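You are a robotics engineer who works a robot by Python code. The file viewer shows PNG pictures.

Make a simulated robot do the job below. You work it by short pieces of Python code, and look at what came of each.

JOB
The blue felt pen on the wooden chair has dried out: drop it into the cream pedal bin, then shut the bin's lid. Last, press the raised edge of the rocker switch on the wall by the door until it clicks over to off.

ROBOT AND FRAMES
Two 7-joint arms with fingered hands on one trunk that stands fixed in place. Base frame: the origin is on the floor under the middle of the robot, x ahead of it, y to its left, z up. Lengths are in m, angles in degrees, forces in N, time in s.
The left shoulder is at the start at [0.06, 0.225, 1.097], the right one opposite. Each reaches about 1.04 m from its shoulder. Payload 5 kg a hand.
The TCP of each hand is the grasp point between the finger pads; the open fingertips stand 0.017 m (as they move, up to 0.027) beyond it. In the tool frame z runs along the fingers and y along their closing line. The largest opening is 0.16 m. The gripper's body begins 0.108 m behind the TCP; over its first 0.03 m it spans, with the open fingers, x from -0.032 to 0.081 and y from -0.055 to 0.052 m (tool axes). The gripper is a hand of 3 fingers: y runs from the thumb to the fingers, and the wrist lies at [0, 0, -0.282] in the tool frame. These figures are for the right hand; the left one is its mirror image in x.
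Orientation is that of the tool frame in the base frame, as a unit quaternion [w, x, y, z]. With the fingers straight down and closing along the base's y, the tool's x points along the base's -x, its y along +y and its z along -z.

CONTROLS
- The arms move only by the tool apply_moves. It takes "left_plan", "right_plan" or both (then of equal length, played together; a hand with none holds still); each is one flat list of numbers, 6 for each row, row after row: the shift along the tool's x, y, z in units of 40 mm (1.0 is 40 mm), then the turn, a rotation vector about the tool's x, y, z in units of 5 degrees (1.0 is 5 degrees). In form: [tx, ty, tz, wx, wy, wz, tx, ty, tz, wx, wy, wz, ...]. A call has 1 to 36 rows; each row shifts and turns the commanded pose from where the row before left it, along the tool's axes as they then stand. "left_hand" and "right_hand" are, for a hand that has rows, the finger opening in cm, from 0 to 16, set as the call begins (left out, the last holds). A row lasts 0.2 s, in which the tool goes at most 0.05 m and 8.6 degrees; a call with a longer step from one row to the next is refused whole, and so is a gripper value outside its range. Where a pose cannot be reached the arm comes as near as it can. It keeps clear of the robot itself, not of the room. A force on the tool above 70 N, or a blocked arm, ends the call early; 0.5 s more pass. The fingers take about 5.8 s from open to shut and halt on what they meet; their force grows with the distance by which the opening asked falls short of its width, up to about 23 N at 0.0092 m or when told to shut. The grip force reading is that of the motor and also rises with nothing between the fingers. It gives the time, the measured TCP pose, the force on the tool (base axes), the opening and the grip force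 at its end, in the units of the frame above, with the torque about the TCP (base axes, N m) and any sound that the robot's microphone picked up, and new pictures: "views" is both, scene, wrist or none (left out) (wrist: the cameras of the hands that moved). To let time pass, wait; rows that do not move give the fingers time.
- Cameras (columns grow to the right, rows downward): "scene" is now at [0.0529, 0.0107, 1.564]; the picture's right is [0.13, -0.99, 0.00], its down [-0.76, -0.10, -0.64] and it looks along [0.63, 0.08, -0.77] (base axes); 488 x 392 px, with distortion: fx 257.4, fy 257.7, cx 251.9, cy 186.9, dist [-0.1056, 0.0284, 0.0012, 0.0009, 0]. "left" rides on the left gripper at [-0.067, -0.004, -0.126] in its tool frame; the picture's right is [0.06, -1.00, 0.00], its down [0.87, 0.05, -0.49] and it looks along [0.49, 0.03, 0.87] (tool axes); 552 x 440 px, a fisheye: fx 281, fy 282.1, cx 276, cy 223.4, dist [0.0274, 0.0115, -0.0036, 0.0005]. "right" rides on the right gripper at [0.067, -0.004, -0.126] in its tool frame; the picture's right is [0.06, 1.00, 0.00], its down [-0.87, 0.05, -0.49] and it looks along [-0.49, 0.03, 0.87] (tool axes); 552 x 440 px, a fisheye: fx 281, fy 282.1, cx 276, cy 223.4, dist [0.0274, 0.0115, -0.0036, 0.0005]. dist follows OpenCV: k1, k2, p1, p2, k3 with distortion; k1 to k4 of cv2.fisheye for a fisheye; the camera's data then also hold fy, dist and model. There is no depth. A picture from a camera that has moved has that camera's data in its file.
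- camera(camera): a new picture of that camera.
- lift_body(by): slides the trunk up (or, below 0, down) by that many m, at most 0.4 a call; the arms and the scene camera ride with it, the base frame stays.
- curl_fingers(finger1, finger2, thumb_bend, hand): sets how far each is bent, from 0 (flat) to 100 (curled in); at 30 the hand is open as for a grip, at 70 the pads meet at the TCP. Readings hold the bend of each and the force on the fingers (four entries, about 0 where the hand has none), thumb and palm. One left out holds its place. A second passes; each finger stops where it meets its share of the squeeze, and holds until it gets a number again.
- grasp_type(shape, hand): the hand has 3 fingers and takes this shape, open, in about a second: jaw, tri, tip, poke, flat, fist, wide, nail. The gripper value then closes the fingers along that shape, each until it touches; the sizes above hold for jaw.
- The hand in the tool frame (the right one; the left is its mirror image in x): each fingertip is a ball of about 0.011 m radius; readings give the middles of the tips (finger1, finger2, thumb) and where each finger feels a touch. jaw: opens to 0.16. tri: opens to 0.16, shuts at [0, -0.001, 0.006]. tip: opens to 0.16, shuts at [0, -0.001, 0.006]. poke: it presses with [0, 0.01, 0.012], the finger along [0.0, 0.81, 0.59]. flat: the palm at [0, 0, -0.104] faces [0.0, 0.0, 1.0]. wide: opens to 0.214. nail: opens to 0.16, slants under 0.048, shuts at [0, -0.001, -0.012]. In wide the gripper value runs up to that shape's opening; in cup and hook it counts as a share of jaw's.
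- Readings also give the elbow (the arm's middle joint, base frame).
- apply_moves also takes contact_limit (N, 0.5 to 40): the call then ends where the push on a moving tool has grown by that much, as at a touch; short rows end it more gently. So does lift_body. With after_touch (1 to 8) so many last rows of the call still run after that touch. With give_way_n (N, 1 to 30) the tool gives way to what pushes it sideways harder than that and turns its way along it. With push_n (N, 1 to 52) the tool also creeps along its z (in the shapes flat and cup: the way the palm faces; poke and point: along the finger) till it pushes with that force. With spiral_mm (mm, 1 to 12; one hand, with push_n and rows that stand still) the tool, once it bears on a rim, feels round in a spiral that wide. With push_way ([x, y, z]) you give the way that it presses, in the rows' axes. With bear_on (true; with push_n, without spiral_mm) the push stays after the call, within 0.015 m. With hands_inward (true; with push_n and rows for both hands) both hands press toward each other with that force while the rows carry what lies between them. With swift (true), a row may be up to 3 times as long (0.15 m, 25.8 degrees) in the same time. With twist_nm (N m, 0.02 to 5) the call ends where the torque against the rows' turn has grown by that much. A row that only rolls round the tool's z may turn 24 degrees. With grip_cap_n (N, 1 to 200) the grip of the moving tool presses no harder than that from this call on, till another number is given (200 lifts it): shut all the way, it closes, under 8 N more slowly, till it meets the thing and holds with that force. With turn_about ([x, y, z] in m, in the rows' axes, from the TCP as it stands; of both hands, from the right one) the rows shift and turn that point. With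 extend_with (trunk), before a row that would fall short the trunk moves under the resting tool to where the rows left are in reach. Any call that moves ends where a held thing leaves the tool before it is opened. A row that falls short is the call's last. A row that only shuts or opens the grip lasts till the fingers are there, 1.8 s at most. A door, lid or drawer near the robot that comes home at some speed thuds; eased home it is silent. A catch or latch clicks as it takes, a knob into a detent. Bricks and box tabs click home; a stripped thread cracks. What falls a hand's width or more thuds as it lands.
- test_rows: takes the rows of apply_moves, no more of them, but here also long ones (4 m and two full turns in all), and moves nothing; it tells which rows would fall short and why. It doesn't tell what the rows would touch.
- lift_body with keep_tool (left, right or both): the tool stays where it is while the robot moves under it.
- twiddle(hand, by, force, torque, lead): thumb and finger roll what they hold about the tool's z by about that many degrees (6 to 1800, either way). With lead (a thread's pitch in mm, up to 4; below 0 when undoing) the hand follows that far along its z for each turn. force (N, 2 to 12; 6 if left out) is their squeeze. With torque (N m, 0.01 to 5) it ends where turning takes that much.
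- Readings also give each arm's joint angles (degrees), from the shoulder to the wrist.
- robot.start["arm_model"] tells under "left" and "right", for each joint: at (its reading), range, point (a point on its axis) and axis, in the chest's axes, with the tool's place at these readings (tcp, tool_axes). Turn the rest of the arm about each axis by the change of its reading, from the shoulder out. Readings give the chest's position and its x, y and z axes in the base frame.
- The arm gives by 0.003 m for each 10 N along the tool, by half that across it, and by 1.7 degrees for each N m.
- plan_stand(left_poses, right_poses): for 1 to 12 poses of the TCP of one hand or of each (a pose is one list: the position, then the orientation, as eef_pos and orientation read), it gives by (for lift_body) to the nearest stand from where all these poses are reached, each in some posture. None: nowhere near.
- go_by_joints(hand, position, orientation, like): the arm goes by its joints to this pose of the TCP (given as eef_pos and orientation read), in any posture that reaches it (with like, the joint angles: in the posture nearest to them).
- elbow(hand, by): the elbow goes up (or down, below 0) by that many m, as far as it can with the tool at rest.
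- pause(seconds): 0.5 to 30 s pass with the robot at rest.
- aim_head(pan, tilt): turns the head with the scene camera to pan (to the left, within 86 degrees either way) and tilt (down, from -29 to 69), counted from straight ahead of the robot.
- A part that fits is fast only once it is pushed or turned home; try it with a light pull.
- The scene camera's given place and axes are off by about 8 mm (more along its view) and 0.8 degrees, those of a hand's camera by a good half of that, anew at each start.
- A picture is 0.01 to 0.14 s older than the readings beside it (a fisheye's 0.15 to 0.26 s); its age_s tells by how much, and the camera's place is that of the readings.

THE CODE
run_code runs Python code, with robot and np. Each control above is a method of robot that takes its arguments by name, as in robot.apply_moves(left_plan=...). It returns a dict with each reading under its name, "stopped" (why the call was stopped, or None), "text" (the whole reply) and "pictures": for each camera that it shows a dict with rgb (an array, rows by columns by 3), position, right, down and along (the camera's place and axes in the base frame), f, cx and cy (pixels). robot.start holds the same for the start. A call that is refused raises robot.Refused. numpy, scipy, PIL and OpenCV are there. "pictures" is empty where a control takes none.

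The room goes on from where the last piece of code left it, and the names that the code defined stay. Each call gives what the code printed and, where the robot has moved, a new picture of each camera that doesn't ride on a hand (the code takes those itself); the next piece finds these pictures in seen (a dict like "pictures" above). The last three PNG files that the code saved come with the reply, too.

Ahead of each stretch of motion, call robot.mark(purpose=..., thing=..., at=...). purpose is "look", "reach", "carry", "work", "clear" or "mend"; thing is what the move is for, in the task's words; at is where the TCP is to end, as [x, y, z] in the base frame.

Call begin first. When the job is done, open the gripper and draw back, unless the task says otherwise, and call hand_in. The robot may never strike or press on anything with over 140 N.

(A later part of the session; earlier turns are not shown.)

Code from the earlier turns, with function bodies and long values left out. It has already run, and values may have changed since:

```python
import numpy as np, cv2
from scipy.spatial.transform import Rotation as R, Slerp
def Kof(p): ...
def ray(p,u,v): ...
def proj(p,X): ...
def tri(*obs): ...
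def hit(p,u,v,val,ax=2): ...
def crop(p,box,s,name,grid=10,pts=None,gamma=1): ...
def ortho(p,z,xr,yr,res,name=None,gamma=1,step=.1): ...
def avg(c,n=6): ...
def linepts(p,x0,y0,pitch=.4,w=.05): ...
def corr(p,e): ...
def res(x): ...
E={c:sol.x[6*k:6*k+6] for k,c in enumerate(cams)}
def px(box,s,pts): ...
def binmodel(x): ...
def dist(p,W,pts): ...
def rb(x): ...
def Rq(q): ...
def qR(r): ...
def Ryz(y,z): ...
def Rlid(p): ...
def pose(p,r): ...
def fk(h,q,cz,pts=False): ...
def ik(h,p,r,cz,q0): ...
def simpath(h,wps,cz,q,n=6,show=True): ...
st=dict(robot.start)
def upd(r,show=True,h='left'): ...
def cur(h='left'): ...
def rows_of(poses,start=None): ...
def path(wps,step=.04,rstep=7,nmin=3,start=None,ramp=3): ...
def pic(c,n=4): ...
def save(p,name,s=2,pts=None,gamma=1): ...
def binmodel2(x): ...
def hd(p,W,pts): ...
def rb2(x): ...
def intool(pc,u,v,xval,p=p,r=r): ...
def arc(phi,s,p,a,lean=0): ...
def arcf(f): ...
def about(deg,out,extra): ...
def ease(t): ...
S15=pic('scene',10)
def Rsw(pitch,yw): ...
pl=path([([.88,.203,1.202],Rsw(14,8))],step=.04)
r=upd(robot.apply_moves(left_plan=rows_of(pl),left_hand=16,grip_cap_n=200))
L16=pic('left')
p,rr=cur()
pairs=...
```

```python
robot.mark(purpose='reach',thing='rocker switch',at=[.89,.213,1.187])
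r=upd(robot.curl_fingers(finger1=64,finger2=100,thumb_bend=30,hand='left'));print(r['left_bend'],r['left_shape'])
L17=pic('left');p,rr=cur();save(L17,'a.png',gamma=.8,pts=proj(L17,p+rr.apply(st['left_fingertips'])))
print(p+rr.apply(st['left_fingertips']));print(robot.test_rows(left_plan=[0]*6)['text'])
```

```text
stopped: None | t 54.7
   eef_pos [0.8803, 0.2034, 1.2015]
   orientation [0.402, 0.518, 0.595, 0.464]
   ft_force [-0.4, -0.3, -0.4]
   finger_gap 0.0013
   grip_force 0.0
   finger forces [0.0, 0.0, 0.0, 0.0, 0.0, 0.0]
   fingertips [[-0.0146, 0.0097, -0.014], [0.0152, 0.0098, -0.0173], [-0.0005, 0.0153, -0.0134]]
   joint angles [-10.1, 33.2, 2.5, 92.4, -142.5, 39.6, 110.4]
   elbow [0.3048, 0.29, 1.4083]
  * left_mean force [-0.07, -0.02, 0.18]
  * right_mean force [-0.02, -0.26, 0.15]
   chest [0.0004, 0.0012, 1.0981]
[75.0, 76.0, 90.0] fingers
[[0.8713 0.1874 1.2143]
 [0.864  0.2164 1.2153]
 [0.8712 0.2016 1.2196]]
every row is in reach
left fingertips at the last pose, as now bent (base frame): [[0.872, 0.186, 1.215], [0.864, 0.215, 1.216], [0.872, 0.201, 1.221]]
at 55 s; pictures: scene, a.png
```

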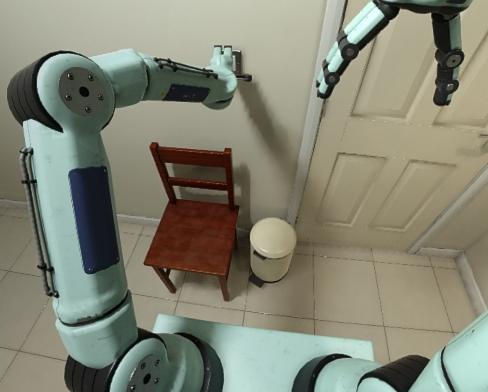

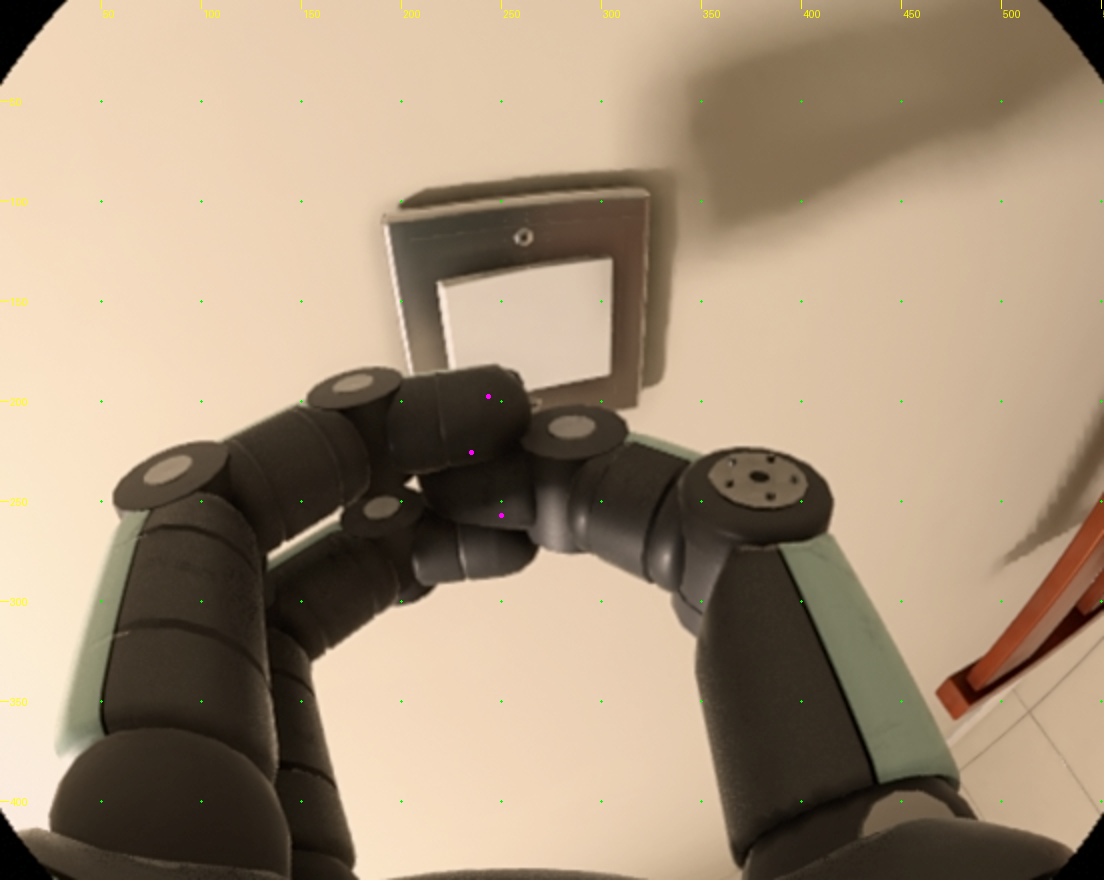

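```python
robot.mark(purpose='mend',thing='wedged fingertips, before the rocker switch',at=[.88,.203,1.202])
r=upd(robot.grasp_type(shape='jaw',hand='left'));print(r['left_bend'],r['left_shape'])
L18=pic('left');p,rr=cur();save(L18,'a.png',gamma=.8,pts=proj(L18,p+rr.apply(st['left_fingertips'])))
print(p+rr.apply(st['left_fingertips']));print(robot.test_rows(left_plan=[0]*6)['text'])
```

```text
stopped: None | t 55.6
   eef_pos [0.8803, 0.2033, 1.2016]
   orientation [0.402, 0.518, 0.595, 0.464]
   ft_force [0.8, 0.0, 0.1]
   finger_gap 0.16
   grip_force 0.0
   finger forces [0.0, 0.1, 0.1, 0.1, 0.0, 0.1]
   fingertips [[-0.0151, 0.0891, 0.0079], [0.0148, 0.0871, 0.0094], [0.0003, -0.0887, 0.0077]]
   joint angles [-10.1, 33.1, 2.5, 92.4, -142.5, 39.6, 110.4]
   elbow [0.3048, 0.29, 1.4083]
   chest [0.0004, 0.0012, 1.0981]
[31.0, 32.0, 21.0] jaw
[[0.9117 0.1923 1.286 ]
 [0.9085 0.222  1.2838]
 [0.866  0.2018 1.1137]]
every row is in reach
left fingertips at the last pose, as now bent (base frame): [[0.912, 0.192, 1.286], [0.907, 0.221, 1.285], [0.865, 0.201, 1.114]]
at 56 s; pictures: scene, a.png
```

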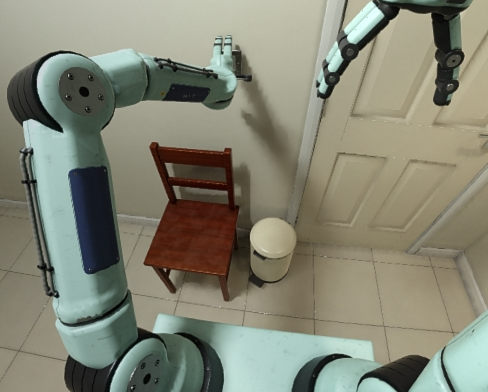

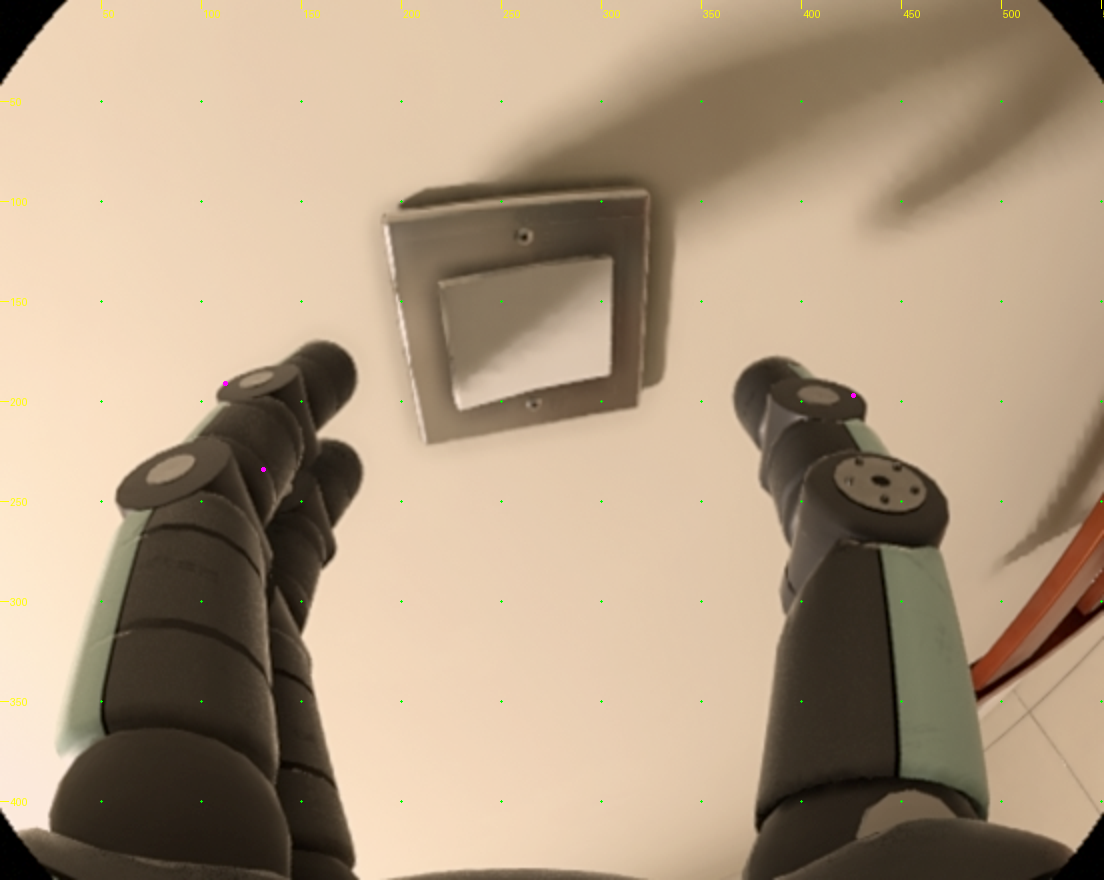

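```python
robot.mark(purpose='reach',thing='rocker switch',at=[.89,.213,1.187])
r=upd(robot.curl_fingers(finger1=62,finger2=100,hand='left'));print(r['left_bend'],r['left_shape'])
import time; time.sleep(.5)
L19=pic('left');p,rr=cur();save(L19,'a.png',gamma=.8,pts=proj(L19,p+rr.apply(st['left_fingertips'])))
print(p+rr.apply(st['left_fingertips']));print(robot.test_rows(left_plan=[0]*6)['text'])
```

```text
stopped: None | t 56.9
   eef_pos [0.8803, 0.2034, 1.2016]
   orientation [0.402, 0.518, 0.595, 0.464]
   ft_force [-0.9, 0.8, -0.6]
   finger_gap 0.1291
   grip_force 0.1
   finger forces [0.0, 0.0, 0.0, 0.1, 0.1, 0.0]
   fingertips [[-0.0144, 0.0493, 0.0153], [0.0153, 0.0382, 0.0162], [0.0004, -0.093, 0.0054]]
   joint angles [-10.1, 33.1, 2.5, 92.4, -142.5, 39.6, 110.4]
   elbow [0.3048, 0.29, 1.4083]
  * left_mean force [0.01, -0.02, 0.07]
  * right_mean force [0.19, -0.23, 0.05]
   chest [0.0004, 0.0012, 1.0981]
[49.0, 54.0, 30.0] fingers
[[0.909  0.1928 1.2456]
 [0.903  0.222  1.2347]
 [0.8628 0.2016 1.1101]]
every row is in reach
left fingertips at the last pose, as now bent (base frame): [[0.909, 0.191, 1.246], [0.903, 0.221, 1.234], [0.862, 0.201, 1.111]]
at 57 s; pictures: scene, a.png
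```

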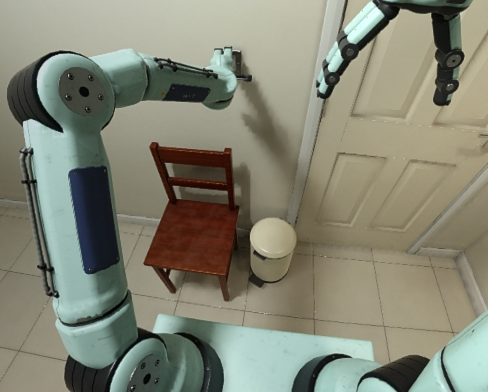

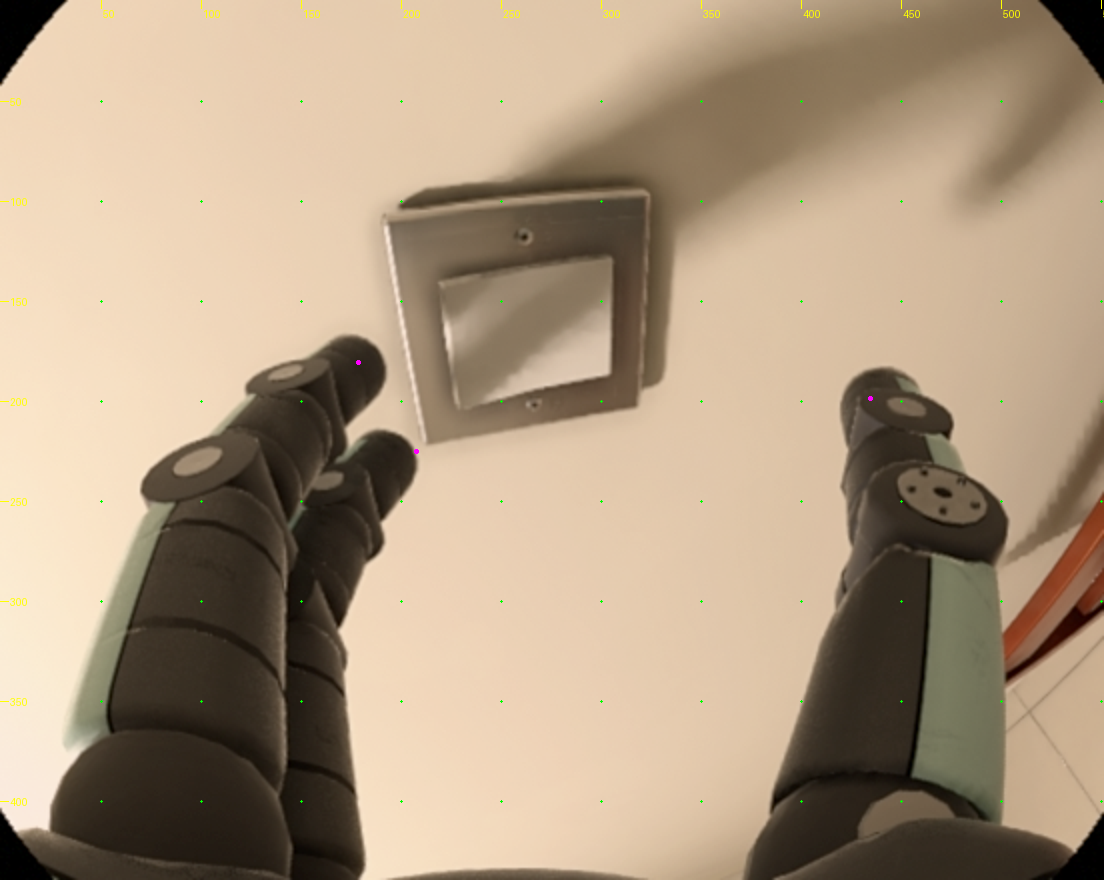

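```python
Rs=Rsw(14,8);tgt=np.array([.896,.2,1.211])-Rs.apply([-.0147,.025,.012]);print(tgt)
robot.mark(purpose='reach',thing='rocker switch',at=[float(v) for v in tgt])
r=upd(robot.apply_moves(left_plan=rows_of(path([(tgt,Rs)],nmin=8))));print(r['left_bend'])
L20=pic('left');p,rr=cur();save(L20,'a.png',gamma=.8,pts=proj(L20,p+rr.apply(st['left_fingertips'])))
print(p+rr.apply(st['left_fingertips']))
```

```text
[0.8764 0.2121 1.1896]
stopped: None | t 59.1
   eef_pos [0.8775, 0.2101, 1.1907]
   orientation [0.402, 0.518, 0.595, 0.464]
   ft_force [-0.1, -0.7, 0.6]
   finger_gap 0.1063
   grip_force 0.0
   finger forces [0.1, 0.0, 0.1, 0.0, 0.1, 0.1]
   fingertips [[-0.0147, 0.0269, 0.0062], [0.015, -0.0224, -0.0156], [0.0002, -0.0942, 0.0056]]
   joint angles [-8.7, 33.0, 3.1, 94.2, -145.7, 40.4, 112.9]
   elbow [0.3078, 0.2927, 1.4066]
  * left joints allow a turn about the tool's z of [340.0, -110.0]
   chest [0.0004, 0.0012, 1.0981]
[62.0, 85.0, 31.0]
[[0.8921 0.1972 1.2152]
 [0.855  0.2221 1.1729]
 [0.8599 0.208  1.098 ]]
at 59 s; pictures: scene, a.png
```

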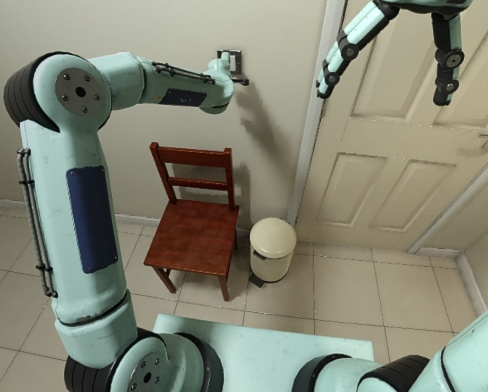

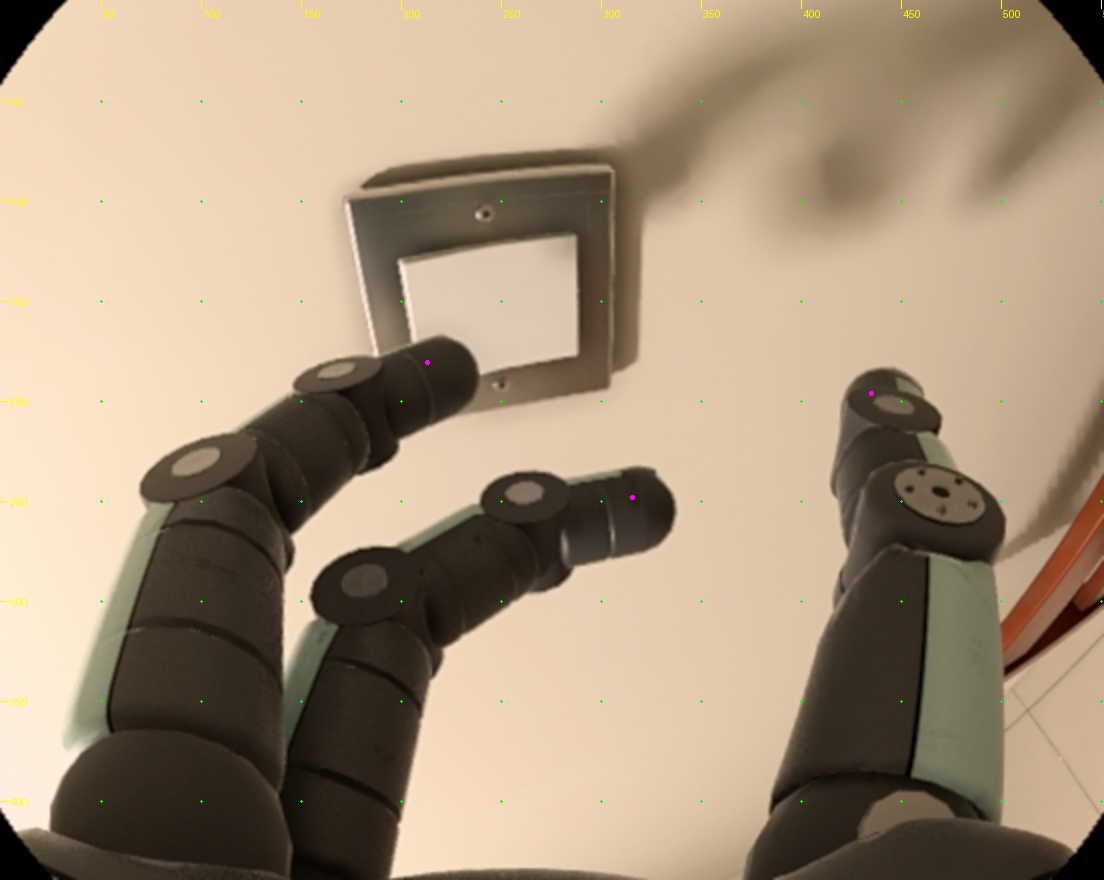

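```python
f1=np.array(st['left_fingertips'][0])
def tipat(x,y=.2,z=1.2115): return (np.array([x,y,z])-Rs.apply(f1),Rs)
pl=[tipat(.896,.1985,1.2132),tipat(.900)]+[tipat(x) for x in np.arange(.9025,.9351,.0025)]
robot.mark(purpose='work',thing='raised edge of the rocker switch',at=[float(v) for v in tipat(.925)[0]])
r=upd(robot.apply_moves(left_plan=rows_of(pl),contact_limit=7));print(r['left_bend'])
L21=pic('left');p,rr=cur();save(L21,'a.png',gamma=.8)
print(p+rr.apply(st['left_fingertips']))
```

```text
stopped: stopped in row 13 (left hand): the force on the tool changed by as much as was asked; the commanded pose now lies on the row's line, as far along as the tool got | t 62.2
   eef_pos [0.9072, 0.215, 1.1872]
   orientation [0.405, 0.517, 0.593, 0.467]
   ft_force [-3.5, 0.6, -0.1]
   finger_gap 0.1056
   grip_force 2.2
   finger forces [3.4, 0.0, 0.1, 0.0, 0.1, 0.1]
   fingertips [[-0.0156, 0.0258, 0.0075], [0.0154, -0.0247, -0.0534], [0.0002, -0.0942, 0.0056]]
   joint angles [-7.5, 36.7, 3.3, 88.0, -145.1, 38.1, 112.2]
   elbow [0.3284, 0.2921, 1.3918]
  * left_touch [[-0.0207, 0.0249, 0.0189], None, None]
  * left joints allow a turn about the tool's z of [340.0, -110.0]
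  * heard click
  * stopped in row 13 (left hand) the force on the tool changed by as much as was asked; the commanded pose now lies on the row's line, as far along as the tool got
   chest [0.0001, 0.0012, 1.098]
[62.0, 100.0, 26.0]
[[0.9226 0.2013 1.2105]
 [0.8479 0.2223 1.1759]
 [0.8905 0.2131 1.0944]]
at 62 s; pictures: scene, a.png
```

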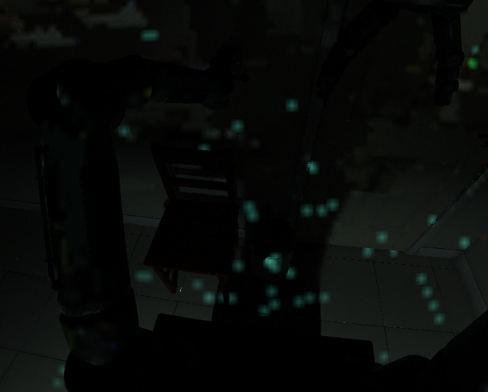

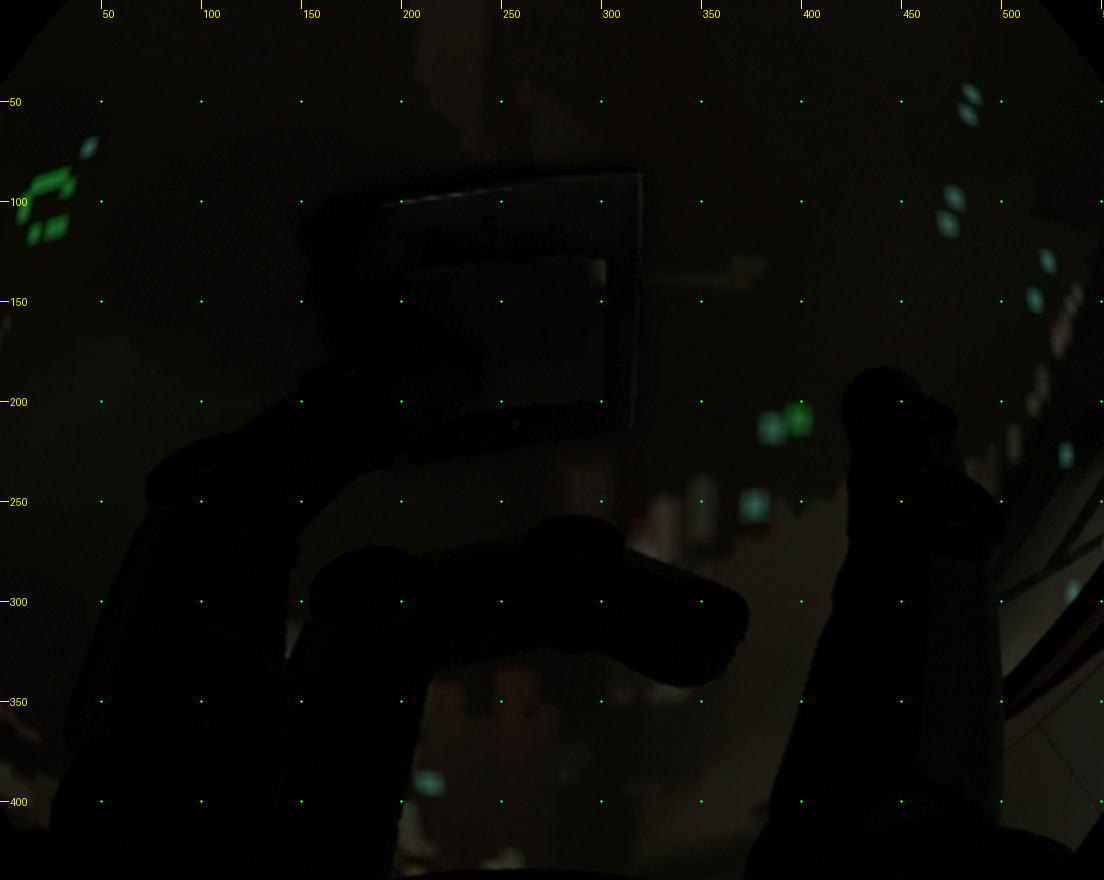

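```python
p,rr=cur()
robot.mark(purpose='clear',thing='rocker switch',at=[.76,.215,1.187])
upd(robot.apply_moves(left_plan=rows_of(path([(p+[-.045,0,0],Rs)],step=.04))),show=False)
r=upd(robot.apply_moves(left_plan=rows_of(path([([.76,.215,1.187],Rs)],step=.015)),left_hand=16));print(r['left_bend'],r['left_shape'])
def bright(c,n=16,g=.45):
    ps=[robot.camera(camera=c)['pictures'][c] for _ in range(n)];a=np.mean([q['rgb'] for q in ps],0)
    q=corr(ps[-1],E[c]);q['rgb']=(255*np.clip(a/np.percentile(a,97),0,1)**g).astype(np.uint8);return q
save(bright('left'),'a.png');save(bright('scene'),'b.png');save(bright('right'),'c.png')
```

```text
stopped: None | t 65.3
   eef_pos [0.7605, 0.2144, 1.1865]
   orientation [0.405, 0.515, 0.596, 0.465]
   ft_force [0.0, 0.4, 0.9]
   finger_gap 0.1598
   grip_force 0.1
   finger forces [0.0, 0.0, 0.0, 0.1, 0.0, 0.1]
   fingertips [[-0.0145, 0.0911, 0.0066], [0.015, 0.0912, 0.0066], [0.0006, -0.0917, 0.0046]]
   joint angles [-7.5, 20.2, 6.6, 117.4, -154.5, 51.6, 118.8]
   elbow [0.2326, 0.3255, 1.4501]
  * left joints allow a turn about the tool's z of [320.0, -100.0]
   chest [0.0003, 0.0012, 1.0981]
[30.0, 30.0, 30.0] jaw
at 65 s; pictures: scene, a.png, b.png, c.png
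```

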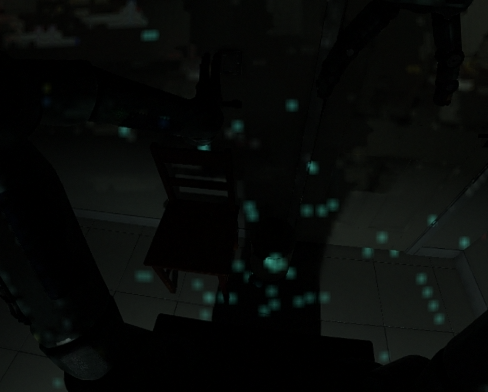

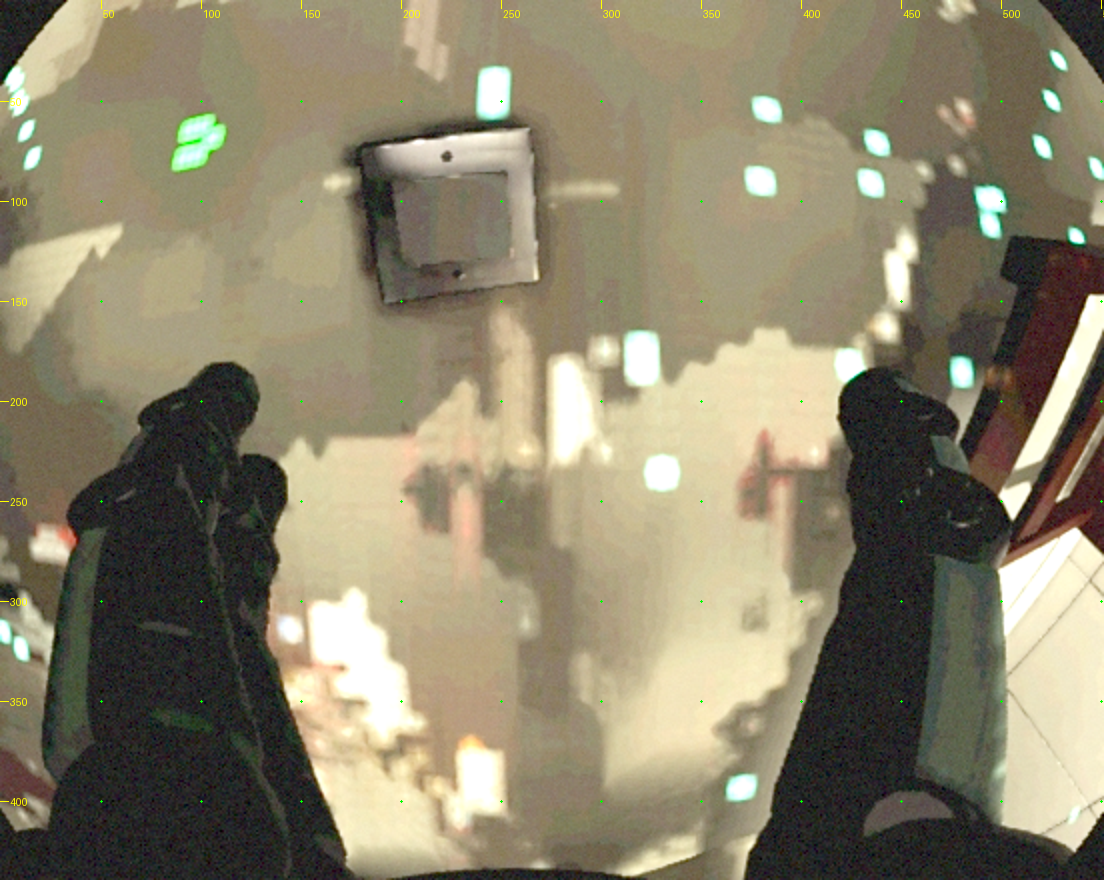

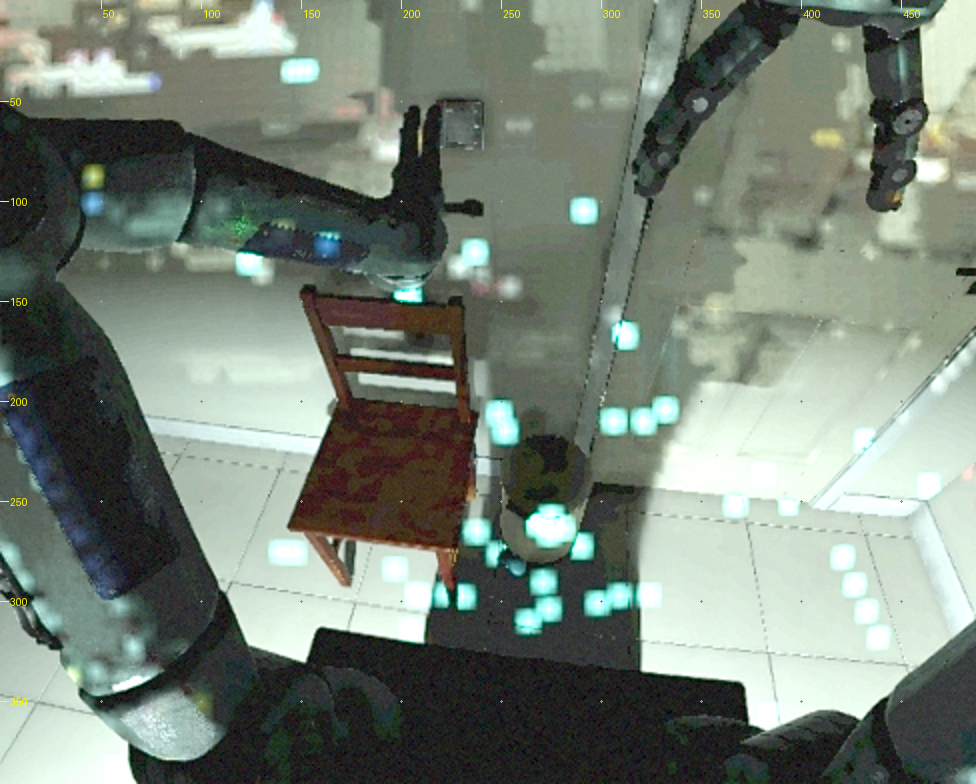

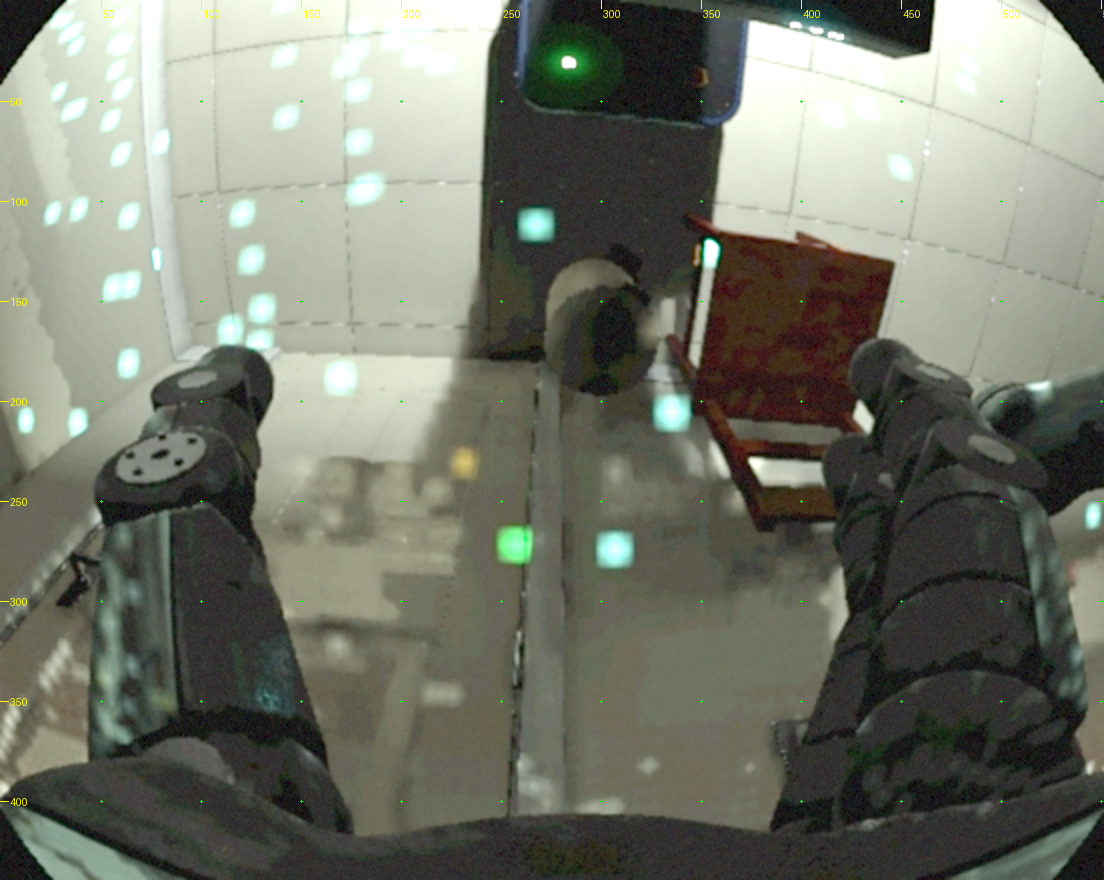

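Request:
hand_in()

```text
Handed in.
```

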